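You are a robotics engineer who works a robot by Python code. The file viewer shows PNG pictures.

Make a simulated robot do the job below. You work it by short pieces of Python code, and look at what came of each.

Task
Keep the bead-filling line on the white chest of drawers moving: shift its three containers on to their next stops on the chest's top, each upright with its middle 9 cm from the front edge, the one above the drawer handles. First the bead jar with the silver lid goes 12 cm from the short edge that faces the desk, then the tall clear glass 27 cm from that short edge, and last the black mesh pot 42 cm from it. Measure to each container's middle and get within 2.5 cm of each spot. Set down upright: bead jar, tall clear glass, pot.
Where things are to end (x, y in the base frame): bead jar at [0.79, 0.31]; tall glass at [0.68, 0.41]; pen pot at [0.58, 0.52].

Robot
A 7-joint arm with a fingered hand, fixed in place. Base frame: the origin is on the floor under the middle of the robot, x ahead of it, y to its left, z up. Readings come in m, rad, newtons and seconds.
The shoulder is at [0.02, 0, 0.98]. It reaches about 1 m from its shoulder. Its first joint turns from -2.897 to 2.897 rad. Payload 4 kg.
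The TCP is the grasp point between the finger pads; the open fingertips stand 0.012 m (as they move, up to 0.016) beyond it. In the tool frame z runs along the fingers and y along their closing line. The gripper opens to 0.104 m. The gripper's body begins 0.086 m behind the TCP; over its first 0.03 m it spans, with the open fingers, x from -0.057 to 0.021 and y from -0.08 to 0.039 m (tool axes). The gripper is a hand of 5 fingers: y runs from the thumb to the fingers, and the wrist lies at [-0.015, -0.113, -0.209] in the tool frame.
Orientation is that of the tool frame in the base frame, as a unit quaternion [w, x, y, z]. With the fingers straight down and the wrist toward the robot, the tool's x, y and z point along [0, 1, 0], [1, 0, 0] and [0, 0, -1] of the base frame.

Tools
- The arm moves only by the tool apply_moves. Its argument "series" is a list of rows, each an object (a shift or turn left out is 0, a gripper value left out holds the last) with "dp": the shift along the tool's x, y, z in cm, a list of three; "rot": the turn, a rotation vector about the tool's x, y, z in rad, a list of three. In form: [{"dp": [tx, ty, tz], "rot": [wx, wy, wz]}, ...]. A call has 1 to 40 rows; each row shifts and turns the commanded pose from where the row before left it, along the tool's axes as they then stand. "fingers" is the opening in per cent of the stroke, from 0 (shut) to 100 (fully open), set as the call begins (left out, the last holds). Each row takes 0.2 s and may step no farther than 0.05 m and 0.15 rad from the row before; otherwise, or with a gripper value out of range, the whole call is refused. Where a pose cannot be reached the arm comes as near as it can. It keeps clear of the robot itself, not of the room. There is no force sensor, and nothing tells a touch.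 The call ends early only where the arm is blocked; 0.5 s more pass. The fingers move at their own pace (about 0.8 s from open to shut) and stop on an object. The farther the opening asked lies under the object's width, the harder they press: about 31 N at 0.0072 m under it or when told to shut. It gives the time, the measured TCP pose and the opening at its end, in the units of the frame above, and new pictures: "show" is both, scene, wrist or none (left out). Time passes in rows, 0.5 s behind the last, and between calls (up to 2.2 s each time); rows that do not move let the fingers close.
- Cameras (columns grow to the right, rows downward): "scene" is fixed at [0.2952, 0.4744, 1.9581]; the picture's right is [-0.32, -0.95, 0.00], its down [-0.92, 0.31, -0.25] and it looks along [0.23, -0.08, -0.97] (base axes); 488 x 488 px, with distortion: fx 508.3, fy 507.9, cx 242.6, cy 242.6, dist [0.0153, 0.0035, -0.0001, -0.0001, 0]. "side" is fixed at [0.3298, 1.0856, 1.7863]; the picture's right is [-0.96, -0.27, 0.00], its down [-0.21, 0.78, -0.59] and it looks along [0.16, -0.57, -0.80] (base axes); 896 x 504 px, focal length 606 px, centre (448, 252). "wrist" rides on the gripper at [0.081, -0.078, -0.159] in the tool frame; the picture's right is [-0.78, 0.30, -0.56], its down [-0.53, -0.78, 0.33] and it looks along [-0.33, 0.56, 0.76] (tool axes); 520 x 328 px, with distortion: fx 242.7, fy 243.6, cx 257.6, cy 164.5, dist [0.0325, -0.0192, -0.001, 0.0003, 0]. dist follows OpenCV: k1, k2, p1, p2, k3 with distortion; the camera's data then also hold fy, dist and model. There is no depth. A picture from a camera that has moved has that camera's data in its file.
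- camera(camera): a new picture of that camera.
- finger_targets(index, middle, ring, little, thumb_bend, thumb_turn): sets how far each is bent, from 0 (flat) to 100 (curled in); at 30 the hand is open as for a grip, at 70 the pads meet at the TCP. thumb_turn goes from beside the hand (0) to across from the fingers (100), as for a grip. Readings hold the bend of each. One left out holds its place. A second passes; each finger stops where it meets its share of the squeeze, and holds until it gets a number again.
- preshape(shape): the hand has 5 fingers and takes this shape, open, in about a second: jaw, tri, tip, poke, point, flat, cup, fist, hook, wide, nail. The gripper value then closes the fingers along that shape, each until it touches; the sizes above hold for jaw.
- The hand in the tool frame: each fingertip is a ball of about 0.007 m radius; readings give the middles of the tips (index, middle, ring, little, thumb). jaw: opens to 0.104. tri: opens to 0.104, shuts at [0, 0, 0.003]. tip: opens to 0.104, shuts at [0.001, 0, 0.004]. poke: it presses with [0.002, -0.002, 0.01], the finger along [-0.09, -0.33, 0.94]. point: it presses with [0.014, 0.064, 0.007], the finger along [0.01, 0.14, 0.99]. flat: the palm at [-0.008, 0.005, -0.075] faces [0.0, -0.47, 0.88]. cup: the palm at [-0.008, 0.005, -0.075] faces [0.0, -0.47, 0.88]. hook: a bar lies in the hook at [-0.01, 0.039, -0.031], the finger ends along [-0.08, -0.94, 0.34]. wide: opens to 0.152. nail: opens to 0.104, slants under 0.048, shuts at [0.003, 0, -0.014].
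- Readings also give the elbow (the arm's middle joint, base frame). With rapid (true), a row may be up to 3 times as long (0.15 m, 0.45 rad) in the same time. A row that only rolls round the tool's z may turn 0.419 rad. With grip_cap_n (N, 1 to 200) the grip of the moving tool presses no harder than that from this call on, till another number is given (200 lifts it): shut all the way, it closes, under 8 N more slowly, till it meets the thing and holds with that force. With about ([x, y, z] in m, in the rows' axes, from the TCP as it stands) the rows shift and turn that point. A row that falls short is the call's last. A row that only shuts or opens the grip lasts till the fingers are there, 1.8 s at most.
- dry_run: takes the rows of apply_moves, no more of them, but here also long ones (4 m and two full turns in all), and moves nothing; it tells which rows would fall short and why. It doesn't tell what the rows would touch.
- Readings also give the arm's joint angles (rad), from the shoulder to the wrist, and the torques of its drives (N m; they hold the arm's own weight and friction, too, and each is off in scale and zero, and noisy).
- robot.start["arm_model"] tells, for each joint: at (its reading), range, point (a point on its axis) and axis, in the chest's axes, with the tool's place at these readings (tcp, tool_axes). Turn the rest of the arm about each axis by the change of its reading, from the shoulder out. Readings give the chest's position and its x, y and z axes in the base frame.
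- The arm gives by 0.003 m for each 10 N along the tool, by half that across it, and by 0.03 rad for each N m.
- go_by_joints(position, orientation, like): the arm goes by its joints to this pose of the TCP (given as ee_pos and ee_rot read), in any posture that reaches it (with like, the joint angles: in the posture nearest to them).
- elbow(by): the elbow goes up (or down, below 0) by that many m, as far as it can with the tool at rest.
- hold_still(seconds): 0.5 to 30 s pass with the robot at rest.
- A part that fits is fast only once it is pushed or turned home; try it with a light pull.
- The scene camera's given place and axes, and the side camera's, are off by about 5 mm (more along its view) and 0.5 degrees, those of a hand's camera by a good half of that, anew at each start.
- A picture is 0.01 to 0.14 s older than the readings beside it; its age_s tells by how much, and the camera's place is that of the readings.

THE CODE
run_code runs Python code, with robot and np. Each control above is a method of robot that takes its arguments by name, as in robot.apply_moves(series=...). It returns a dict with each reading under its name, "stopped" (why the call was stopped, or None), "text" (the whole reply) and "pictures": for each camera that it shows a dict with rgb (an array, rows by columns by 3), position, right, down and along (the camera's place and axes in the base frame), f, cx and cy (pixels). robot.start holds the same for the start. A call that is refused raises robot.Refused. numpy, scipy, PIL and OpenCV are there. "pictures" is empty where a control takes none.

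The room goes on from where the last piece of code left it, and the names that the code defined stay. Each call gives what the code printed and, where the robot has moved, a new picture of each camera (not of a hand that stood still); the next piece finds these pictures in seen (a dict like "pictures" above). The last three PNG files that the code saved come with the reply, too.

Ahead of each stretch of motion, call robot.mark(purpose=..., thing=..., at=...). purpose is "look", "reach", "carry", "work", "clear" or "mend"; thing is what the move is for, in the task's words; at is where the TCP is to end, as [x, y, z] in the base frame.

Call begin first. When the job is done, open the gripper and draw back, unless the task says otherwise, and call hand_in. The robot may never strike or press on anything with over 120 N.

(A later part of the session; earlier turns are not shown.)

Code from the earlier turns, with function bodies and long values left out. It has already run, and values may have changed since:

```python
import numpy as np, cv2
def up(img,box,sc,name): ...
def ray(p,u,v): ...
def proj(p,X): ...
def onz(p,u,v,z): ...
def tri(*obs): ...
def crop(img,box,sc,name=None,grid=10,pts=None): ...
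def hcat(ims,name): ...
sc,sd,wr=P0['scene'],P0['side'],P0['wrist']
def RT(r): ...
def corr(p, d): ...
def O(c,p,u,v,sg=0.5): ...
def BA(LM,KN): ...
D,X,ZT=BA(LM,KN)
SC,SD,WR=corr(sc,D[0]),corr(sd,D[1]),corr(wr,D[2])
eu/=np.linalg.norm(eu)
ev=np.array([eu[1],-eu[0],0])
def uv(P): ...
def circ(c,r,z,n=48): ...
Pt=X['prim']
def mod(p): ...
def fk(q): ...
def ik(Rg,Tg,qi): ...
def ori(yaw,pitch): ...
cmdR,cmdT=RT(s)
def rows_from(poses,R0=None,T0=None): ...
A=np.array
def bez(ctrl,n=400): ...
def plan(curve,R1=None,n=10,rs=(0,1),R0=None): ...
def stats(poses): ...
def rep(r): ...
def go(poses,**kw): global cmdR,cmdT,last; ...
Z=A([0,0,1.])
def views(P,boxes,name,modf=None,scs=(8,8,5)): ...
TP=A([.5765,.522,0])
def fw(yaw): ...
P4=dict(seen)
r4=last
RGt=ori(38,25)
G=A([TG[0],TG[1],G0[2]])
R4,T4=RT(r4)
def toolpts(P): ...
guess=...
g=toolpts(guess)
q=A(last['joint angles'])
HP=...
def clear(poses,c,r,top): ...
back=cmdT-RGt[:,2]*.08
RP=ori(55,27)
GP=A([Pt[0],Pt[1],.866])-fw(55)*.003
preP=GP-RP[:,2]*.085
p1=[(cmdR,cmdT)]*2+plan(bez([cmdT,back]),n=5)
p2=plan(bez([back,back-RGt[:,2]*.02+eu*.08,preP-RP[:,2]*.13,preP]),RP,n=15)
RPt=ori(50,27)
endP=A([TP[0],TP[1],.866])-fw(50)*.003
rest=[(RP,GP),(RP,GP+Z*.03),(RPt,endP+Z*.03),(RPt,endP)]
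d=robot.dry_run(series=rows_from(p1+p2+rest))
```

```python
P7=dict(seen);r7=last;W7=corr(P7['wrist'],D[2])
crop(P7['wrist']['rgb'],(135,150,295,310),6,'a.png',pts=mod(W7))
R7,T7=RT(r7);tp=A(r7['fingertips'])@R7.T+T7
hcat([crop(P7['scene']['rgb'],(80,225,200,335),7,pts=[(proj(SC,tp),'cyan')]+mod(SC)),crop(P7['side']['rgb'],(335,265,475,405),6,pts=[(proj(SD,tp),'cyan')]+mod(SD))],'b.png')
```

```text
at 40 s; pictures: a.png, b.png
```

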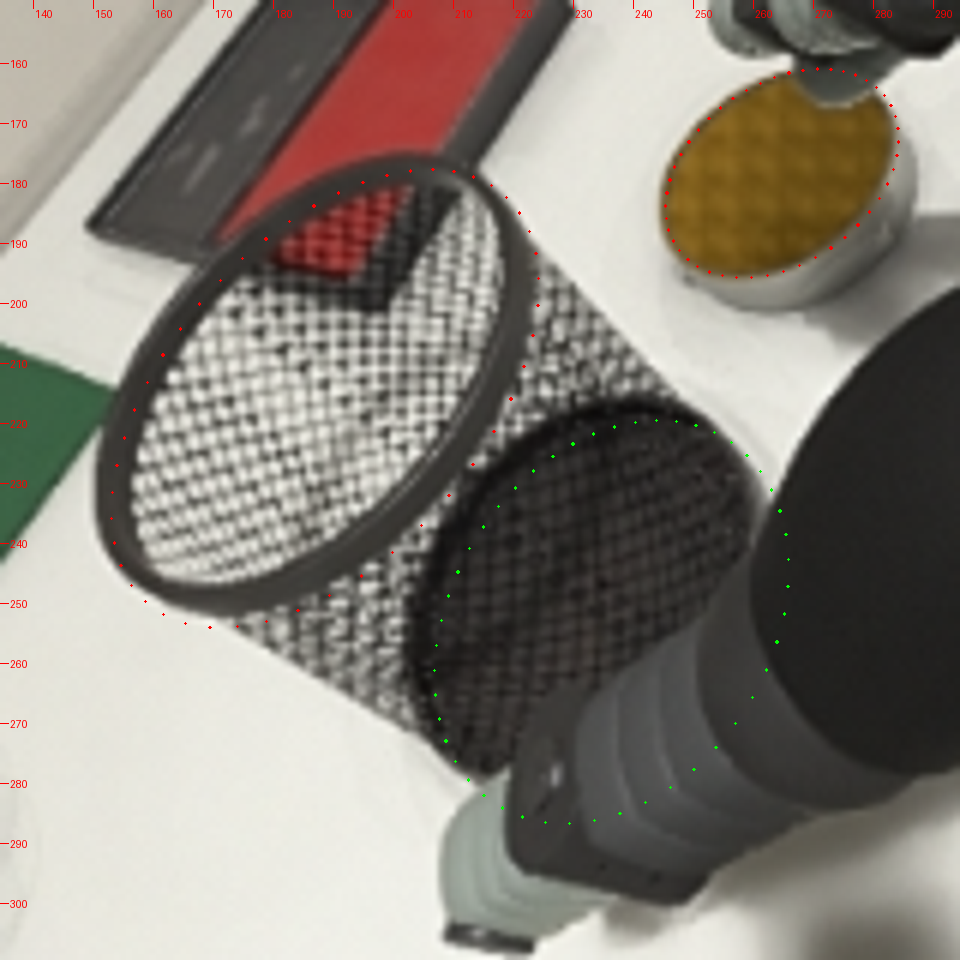

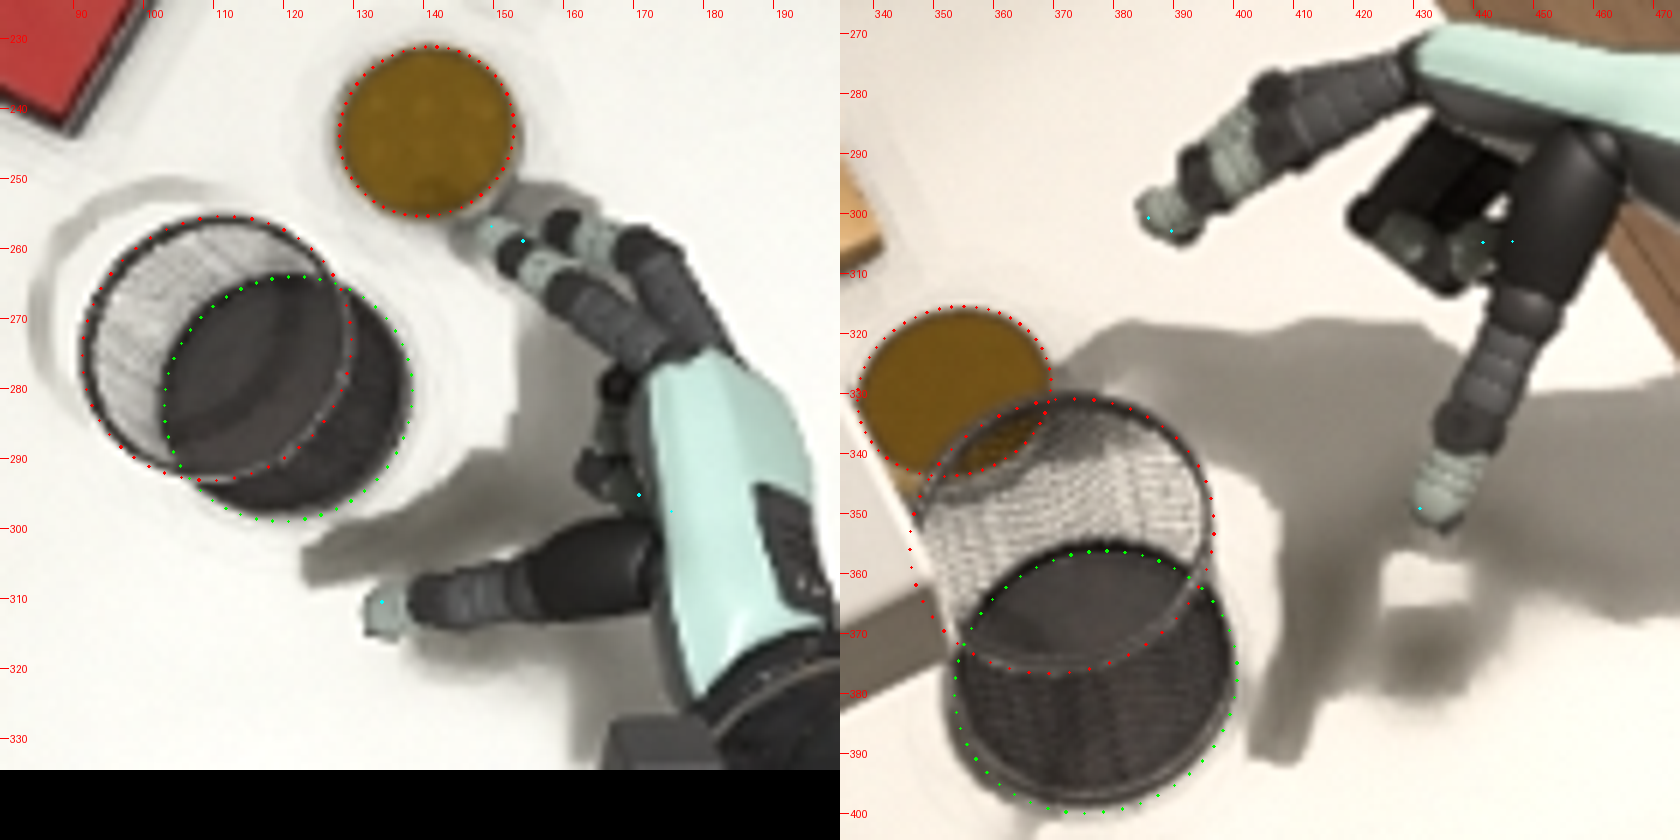

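```python
GP2=GP+RP[:,1]*.0015+fw(55)*.001+Z*.001
r=go(plan(bez([cmdT,GP2]),n=8))
r=go([(cmdR,cmdT)],fingers=0,grip_cap_n=10)
r8=last
P8={k:robot.camera(camera=k)['pictures'][k] for k in('scene','side','wrist')}
views(P8,[(80,235,170,325),(335,300,445,410),(150,110,310,300)],'a.png',mod,(6,5,4))
```

```text
8 rows; max step 1.75 cm 0.0 rad
t 42.4 stopped None pos [0.5709, 0.6806, 0.8669] err [-0.0018 -0.0015 -0.0001] rot err [ 0.003 -0.002 -0.001] w 0.1027
 q [1.819, -1.267, 2.436, 0.899, 2.349, -0.45, -0.155] tau [-0.59, 30.67, -6.63, -6.87, -0.65, -0.1, -0.13] elbow [0.1129, 0.3517, 1.0955]
 bend [31.0, 30.0, 95.0, 96.0, 30.0, 97.0] tips [[0.0087, 0.0575, 0.0036], [-0.0081, 0.0583, 0.0043], [-0.0251, -0.0071, -0.0564], [-0.0364, -0.0083, -0.0615], [0.0003, -0.0592, 0.0022]]
1 rows; max step 0.0 cm 0.0 rad
t 44.2 stopped None pos [0.5708, 0.6807, 0.8671] err [-0.0019 -0.0014  0.0001] rot err [ 0.003 -0.002 -0.001] w 0.0812
 q [1.817, -1.267, 2.435, 0.899, 2.347, -0.45, -0.155] tau [0.18, 30.95, -6.79, -7.16, -0.77, -0.18, -0.01] elbow [0.1079, 0.3556, 1.0917]
 bend [35.0, 41.0, 99.0, 100.0, 41.0, 99.0] tips [[0.0098, 0.0496, 0.0067], [-0.0083, 0.0453, 0.0033], [-0.0242, -0.007, -0.0613], [-0.0355, -0.0078, -0.0669], [0.0003, -0.0433, 0.0028]]
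at 44 s; pictures: scene, wrist, side, a.png
```

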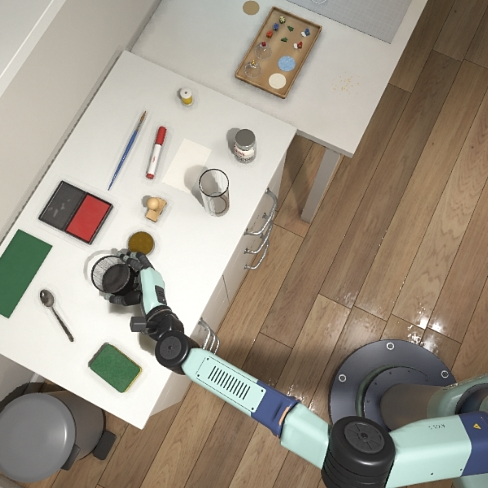

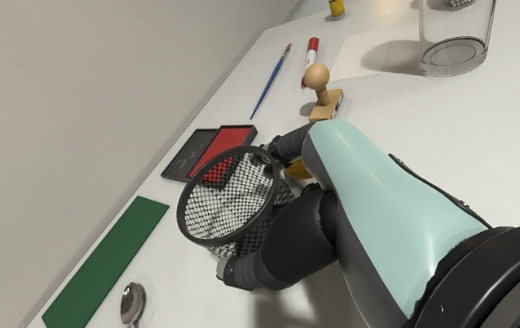

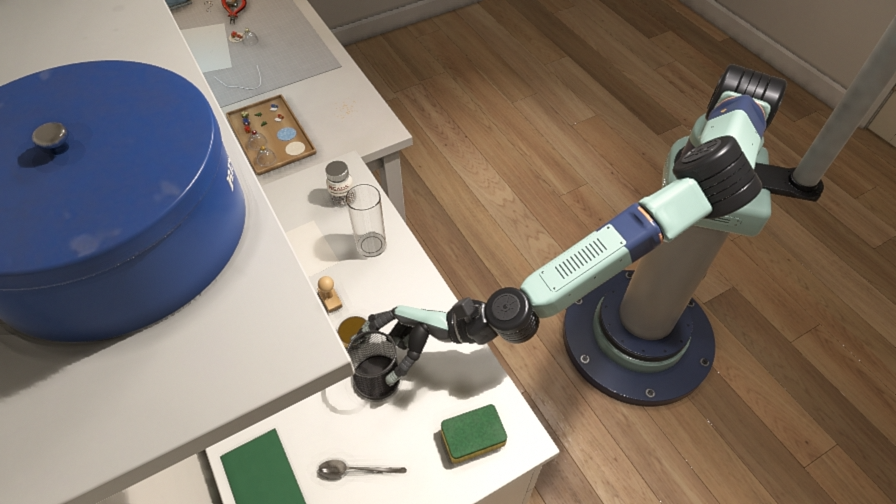

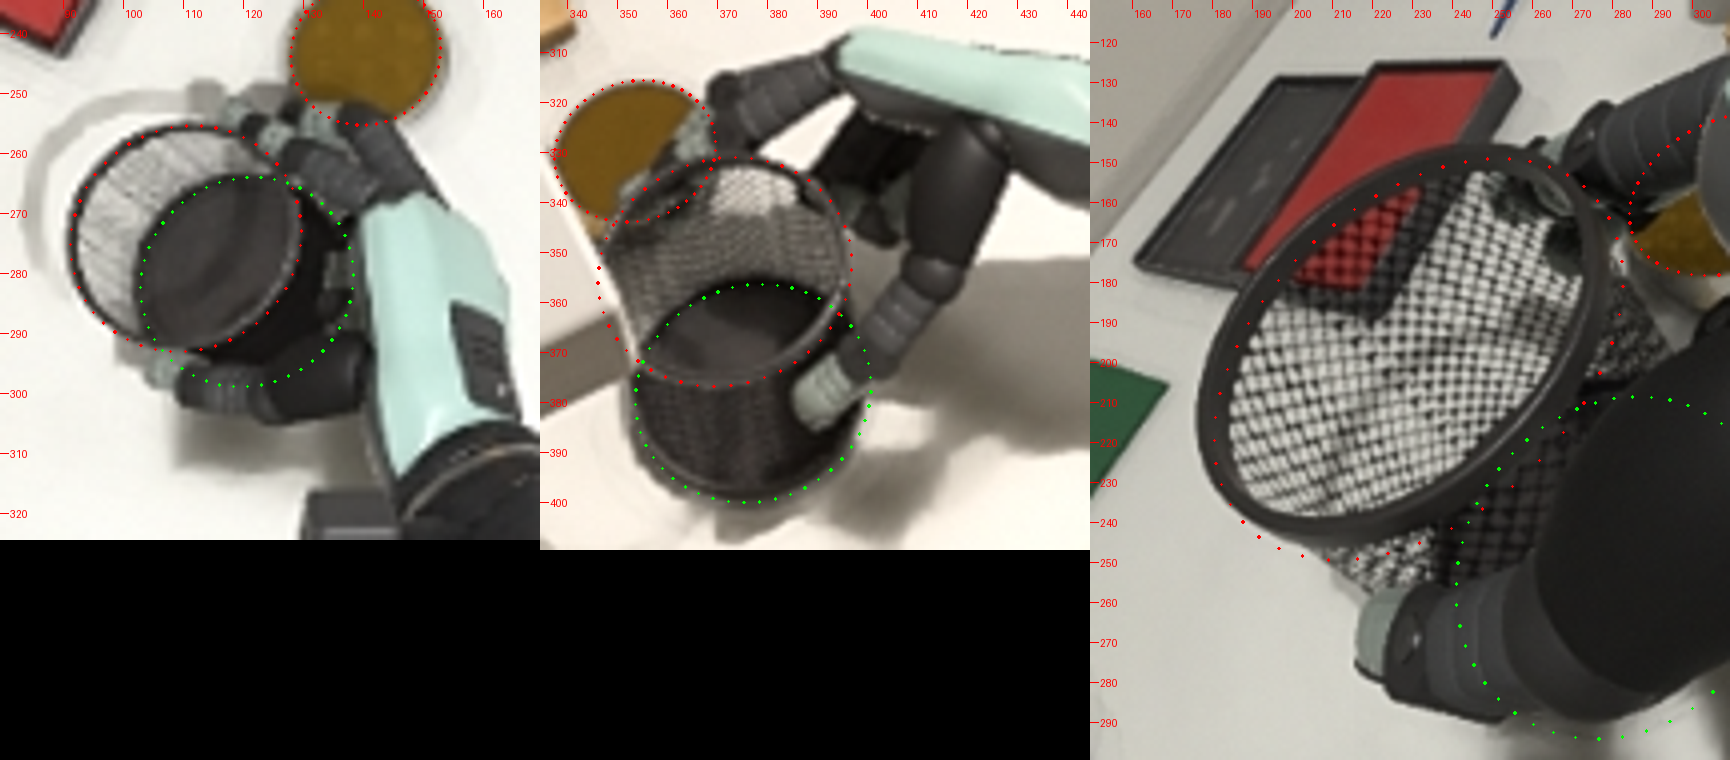

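```python
Rm,Tm=RT(r8)
off=A([Pt[0]+.0005,Pt[1]+.0005,Tm[2]])-Tm
end=A([TP[0],TP[1],0])-(RPt@RP.T)@off;end[2]=Tm[2]-.0005
robot.mark(purpose='carry',thing='black mesh pot',at=[float(a) for a in end])
cv_=bez([cmdT,cmdT+Z*.035,cmdT+Z*.05,cmdT+Z*.05-ev*.04,end+Z*.05+eu*.04,end+Z*.05,end+Z*.035,end],1000)
ps=plan(cv_,RPt,n=17,rs=(.1,.9))
print([(round(float(np.linalg.norm((p[1]+off-X['tin'])[:2])),3),round(float(p[1][2]-cmdT[2]),3)) for p in ps])
d=robot.dry_run(series=rows_from(ps));assert 'every row is in reach' in d['text']
r=go(ps)
P9={k:robot.camera(camera=k)['pictures'][k] for k in('scene','side','wrist')}
Pt0=Pt.copy();Pt=A([TP[0],TP[1],Pt0[2]])
views(P9,[(150,210,240,300),(360,240,470,350),(150,110,310,300)],'a.png',mod,(6,5,4))
```

```text
[(0.098, 0.001), (0.098, 0.006), (0.098, 0.014), (0.097, 0.026), (0.093, 0.037), (0.087, 0.043), (0.082, 0.046), (0.081, 0.047), (0.083, 0.047), (0.09, 0.046), (0.098, 0.043), (0.107, 0.037), (0.112, 0.025), (0.113, 0.014), (0.113, 0.006), (0.113, 0.001), (0.113, -0.0)]
17 rows; max step 2.26 cm 0.016 rad
t 48.0 stopped None pos [0.573, 0.5183, 0.8672] err [-0.0008  0.0005  0.0006] rot err [ 0.001  0.003 -0.003] w 0.0812
 q [1.581, -1.248, 2.04, 1.48, 2.257, -0.077, 0.218] tau [-0.09, 24.86, -11.15, -3.39, -0.11, -0.6, -0.02] elbow [0.0244, 0.359, 1.1011]
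 bend [35.0, 41.0, 100.0, 100.0, 42.0, 99.0] tips [[0.0077, 0.0507, 0.0061], [-0.0083, 0.0453, 0.0033], [-0.0255, -0.0051, -0.0653], [-0.0365, -0.0058, -0.0705], [0.0003, -0.0433, 0.0028]]
at 48 s; pictures: scene, wrist, side, a.png
```

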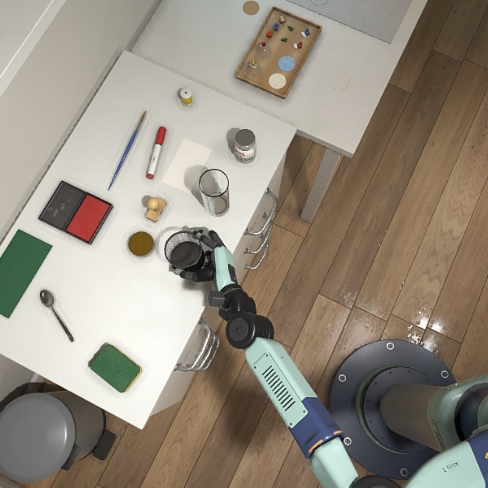

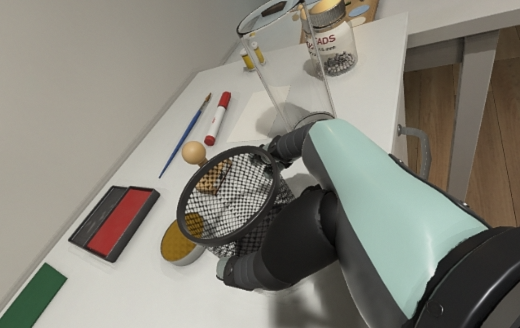

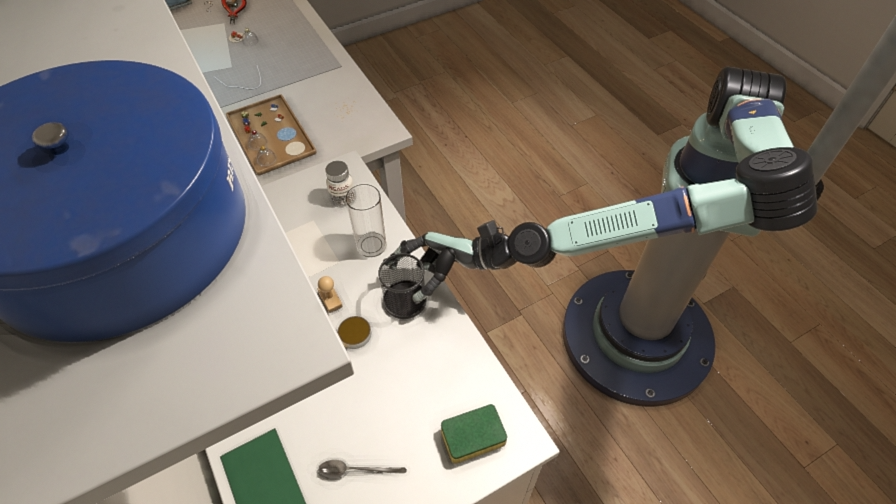

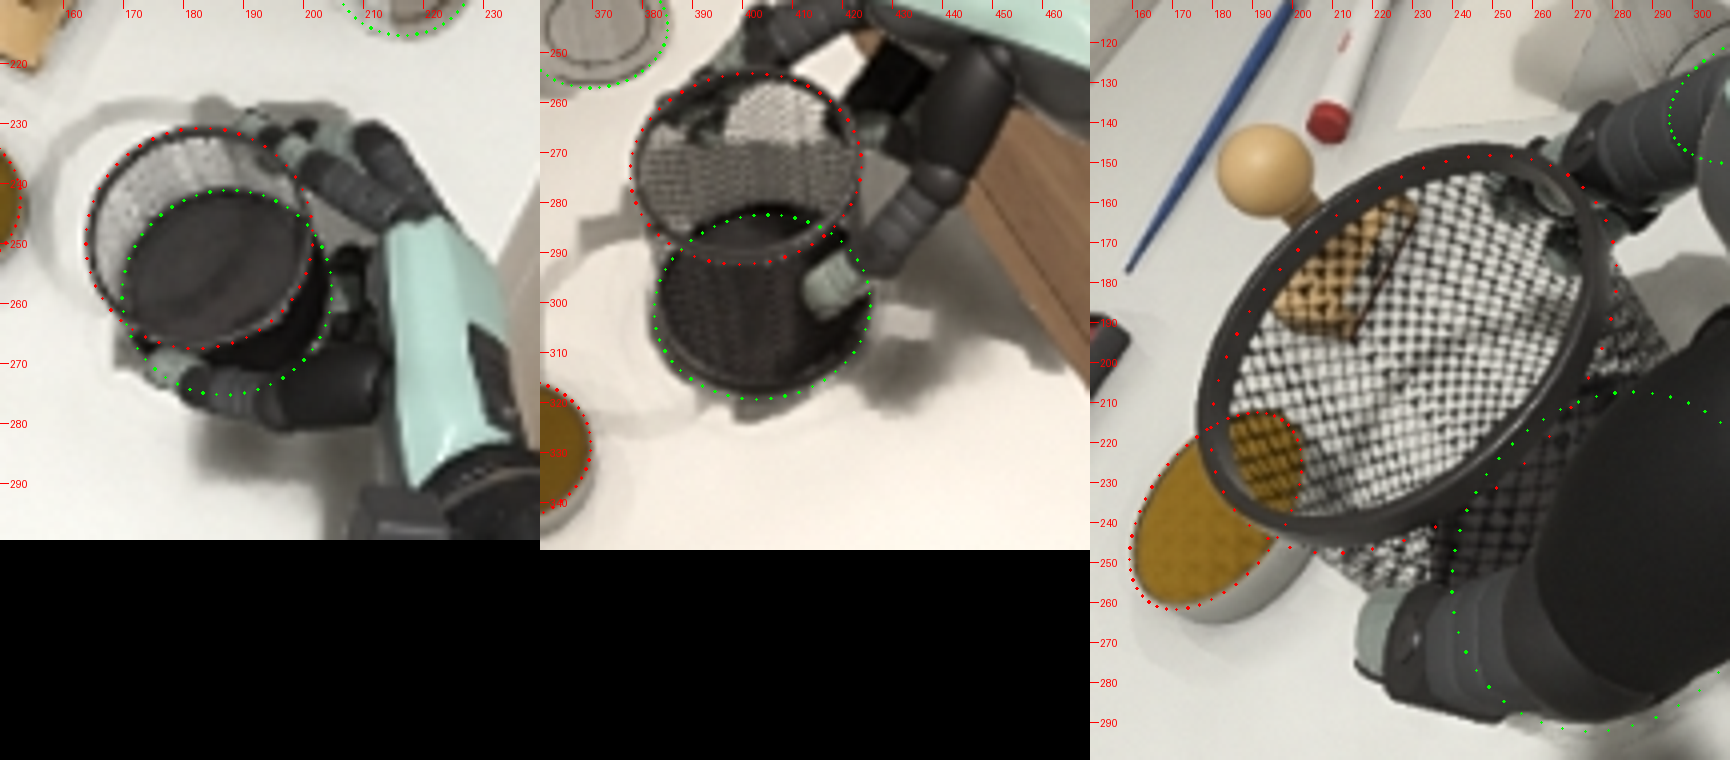

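```python
back=cmdT-RPt[:,2]*.17+Z*.03
p1=[(cmdR,cmdT)]*2+plan(bez([cmdT,cmdT-RPt[:,2]*.08,cmdT-RPt[:,2]*.12,back]),n=9)
d=robot.dry_run(series=rows_from(p1));assert 'every row is in reach' in d['text']
robot.mark(purpose='clear',thing='black mesh pot',at=[float(a) for a in back])
r=go(p1,fingers=100)
PA={k:robot.camera(camera=k)['pictures'][k] for k in('scene','side','wrist')}
hcat([crop(PA['scene']['rgb'],(120,115,280,290),5,pts=mod(SC)),crop(PA['side']['rgb'],(305,145,450,355),5,pts=mod(SD))],'a.png')
```

```text
11 rows; max step 3.49 cm 0.0 rad
t 51.5 stopped None pos [0.4759, 0.4031, 0.9737] err [-0.0005  0.0013 -0.0001] rot err [ 0.001  0.003 -0.003] w 0.0998
 q [1.213, -1.026, 1.714, 1.981, 2.187, 0.11, 0.155] tau [-0.23, 17.57, -10.3, -4.24, -0.11, -0.78, -0.13] elbow [-0.0929, 0.3064, 1.1775]
 bend [33.0, 30.0, 95.0, 96.0, 18.0, 97.0] tips [[0.0085, 0.0541, 0.004], [-0.0081, 0.059, 0.0047], [-0.0251, -0.0071, -0.055], [-0.0362, -0.0087, -0.0628], [0.0004, -0.0604, 0.0009]]
at 51 s; pictures: scene, wrist, side, a.png
```

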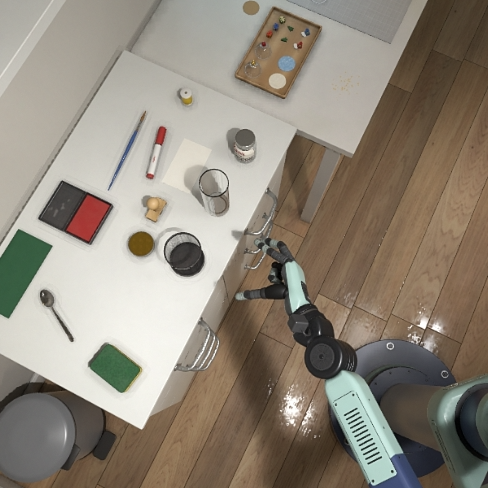

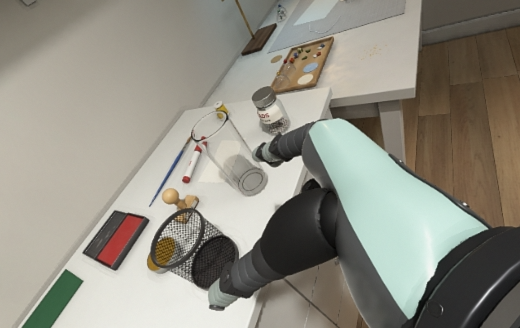

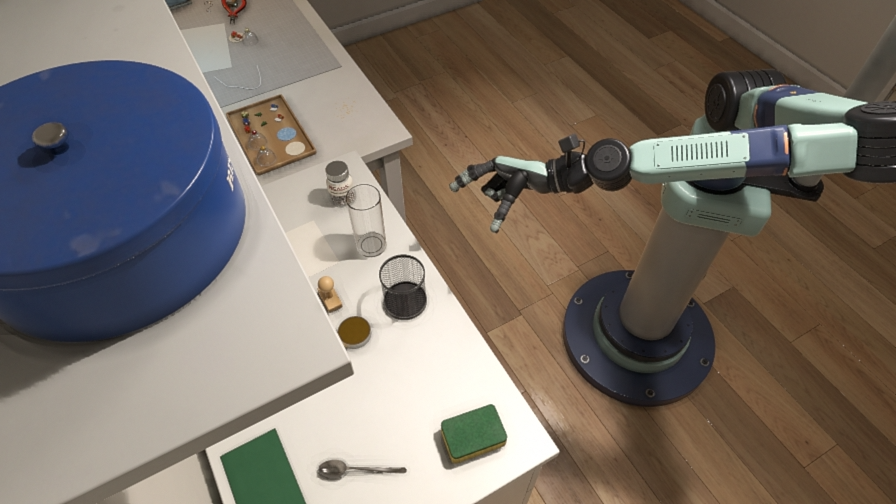

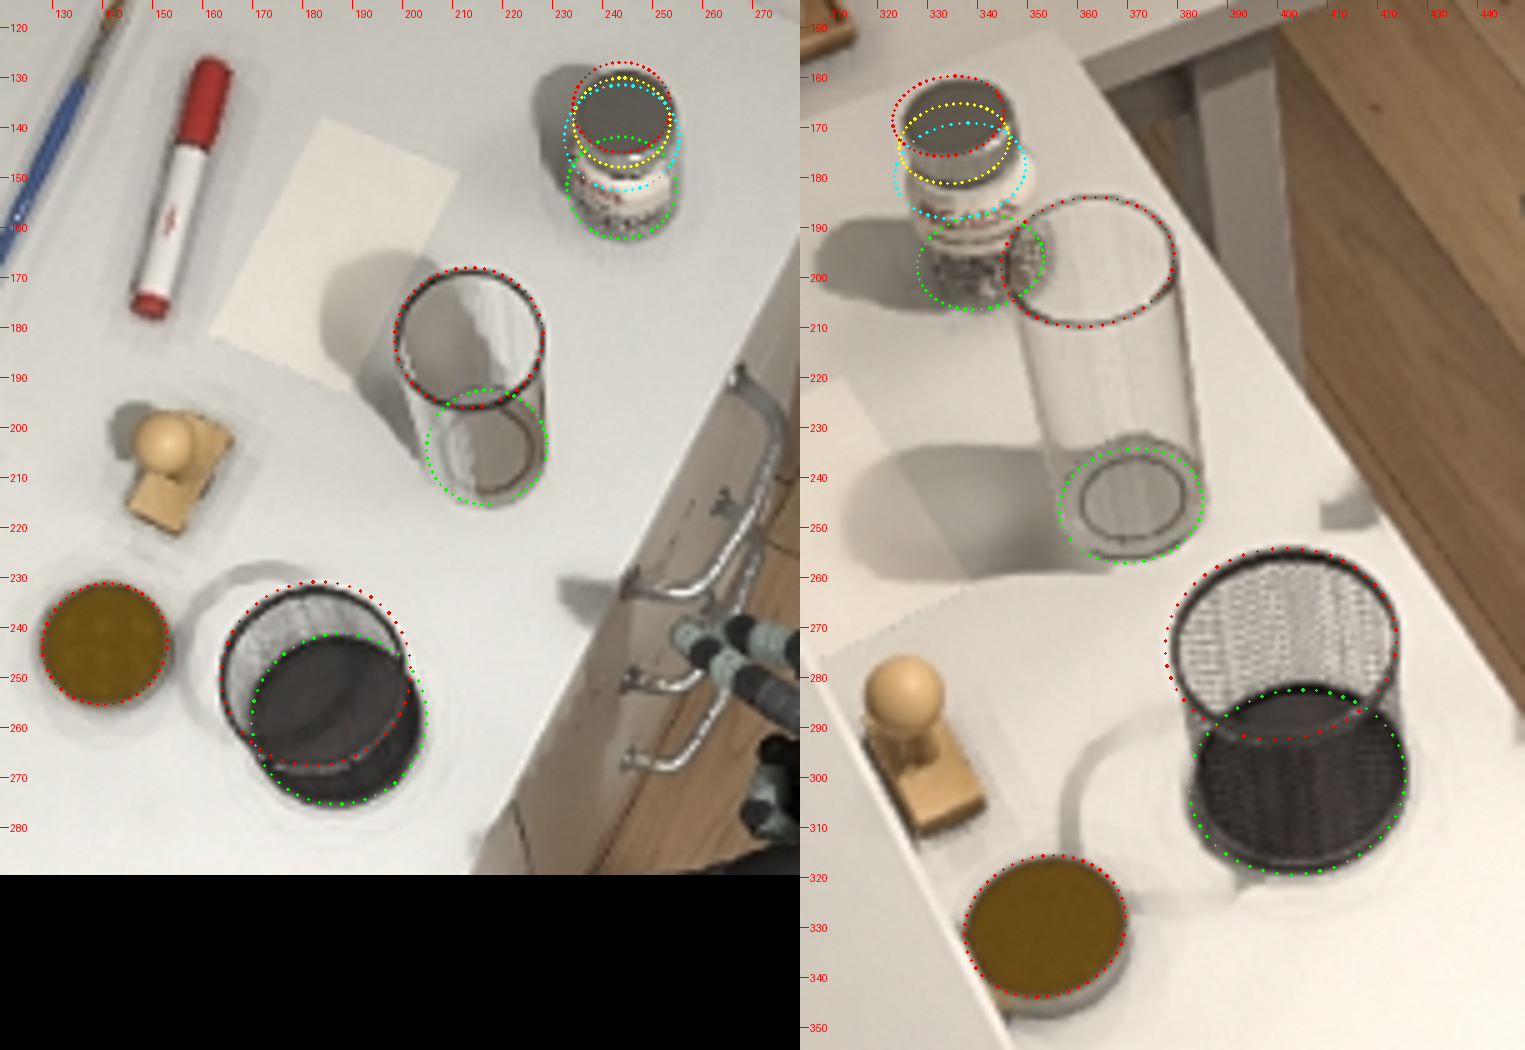

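```python
for nm,a,b,t in[('jar',(244.5,137.2),(335.7,168.2),(.79,.31)),('glass',(213.4,182),(362.3,196.8),(.68,.41)),('pot',(182.4,250.3),(401.6,273.4),(.58,.52))]:
    Pp,e=tri((SC,*a),(SD,*b));print(nm,Pp,'short edge, front edge, top',uv(Pp),'off given xy',np.linalg.norm(Pp[:2]-t).round(4))
hcat([crop(sc['rgb'],(0,0,330,440),2,grid=0),crop(PA['scene']['rgb'],(0,0,330,440),2,grid=0)],'a.png')
hcat([crop(sd['rgb'],(305,440,420,495),6),crop(PA['side']['rgb'],(305,440,420,495),6)],'b.png')
```

```text
jar [0.7851 0.3109 0.8908] short edge, front edge, top [0.1197 0.0865 0.8908] off given xy 0.005
glass [0.6817 0.4153 0.9483] short edge, front edge, top [0.2666 0.0873 0.9483] off given xy 0.0056
pot [0.574  0.5234 0.8943] short edge, front edge, top [0.4192 0.0878 0.8943] off given xy 0.0069
at 51 s; pictures: a.png, b.png
```

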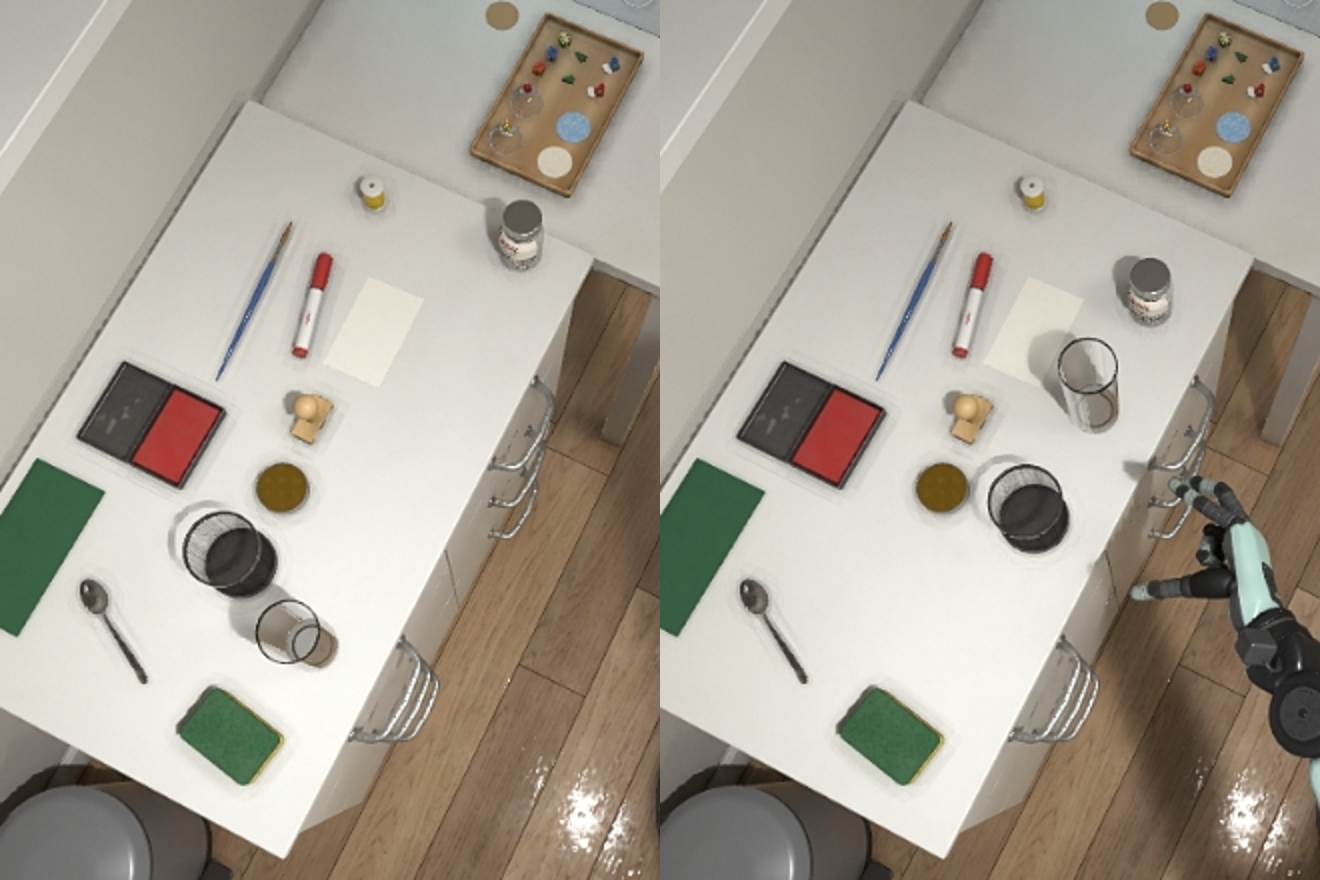

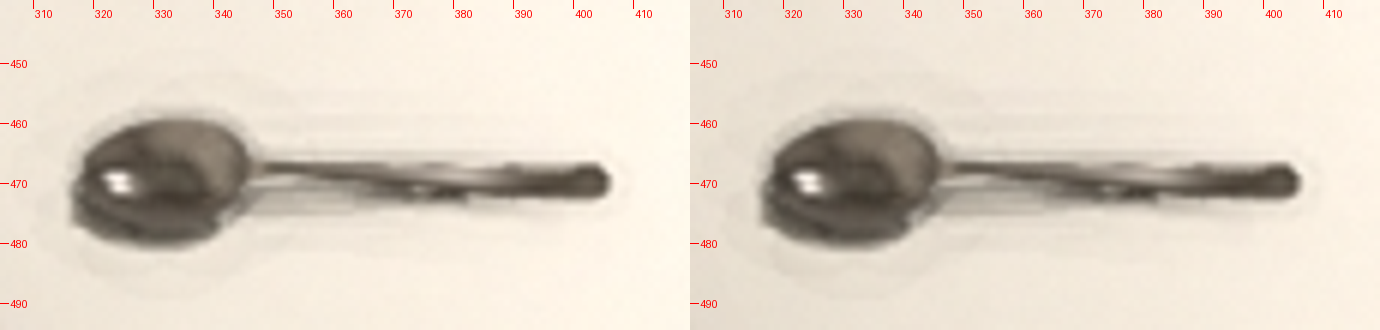

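Request:
hand_in()

```text
Handed in.
```

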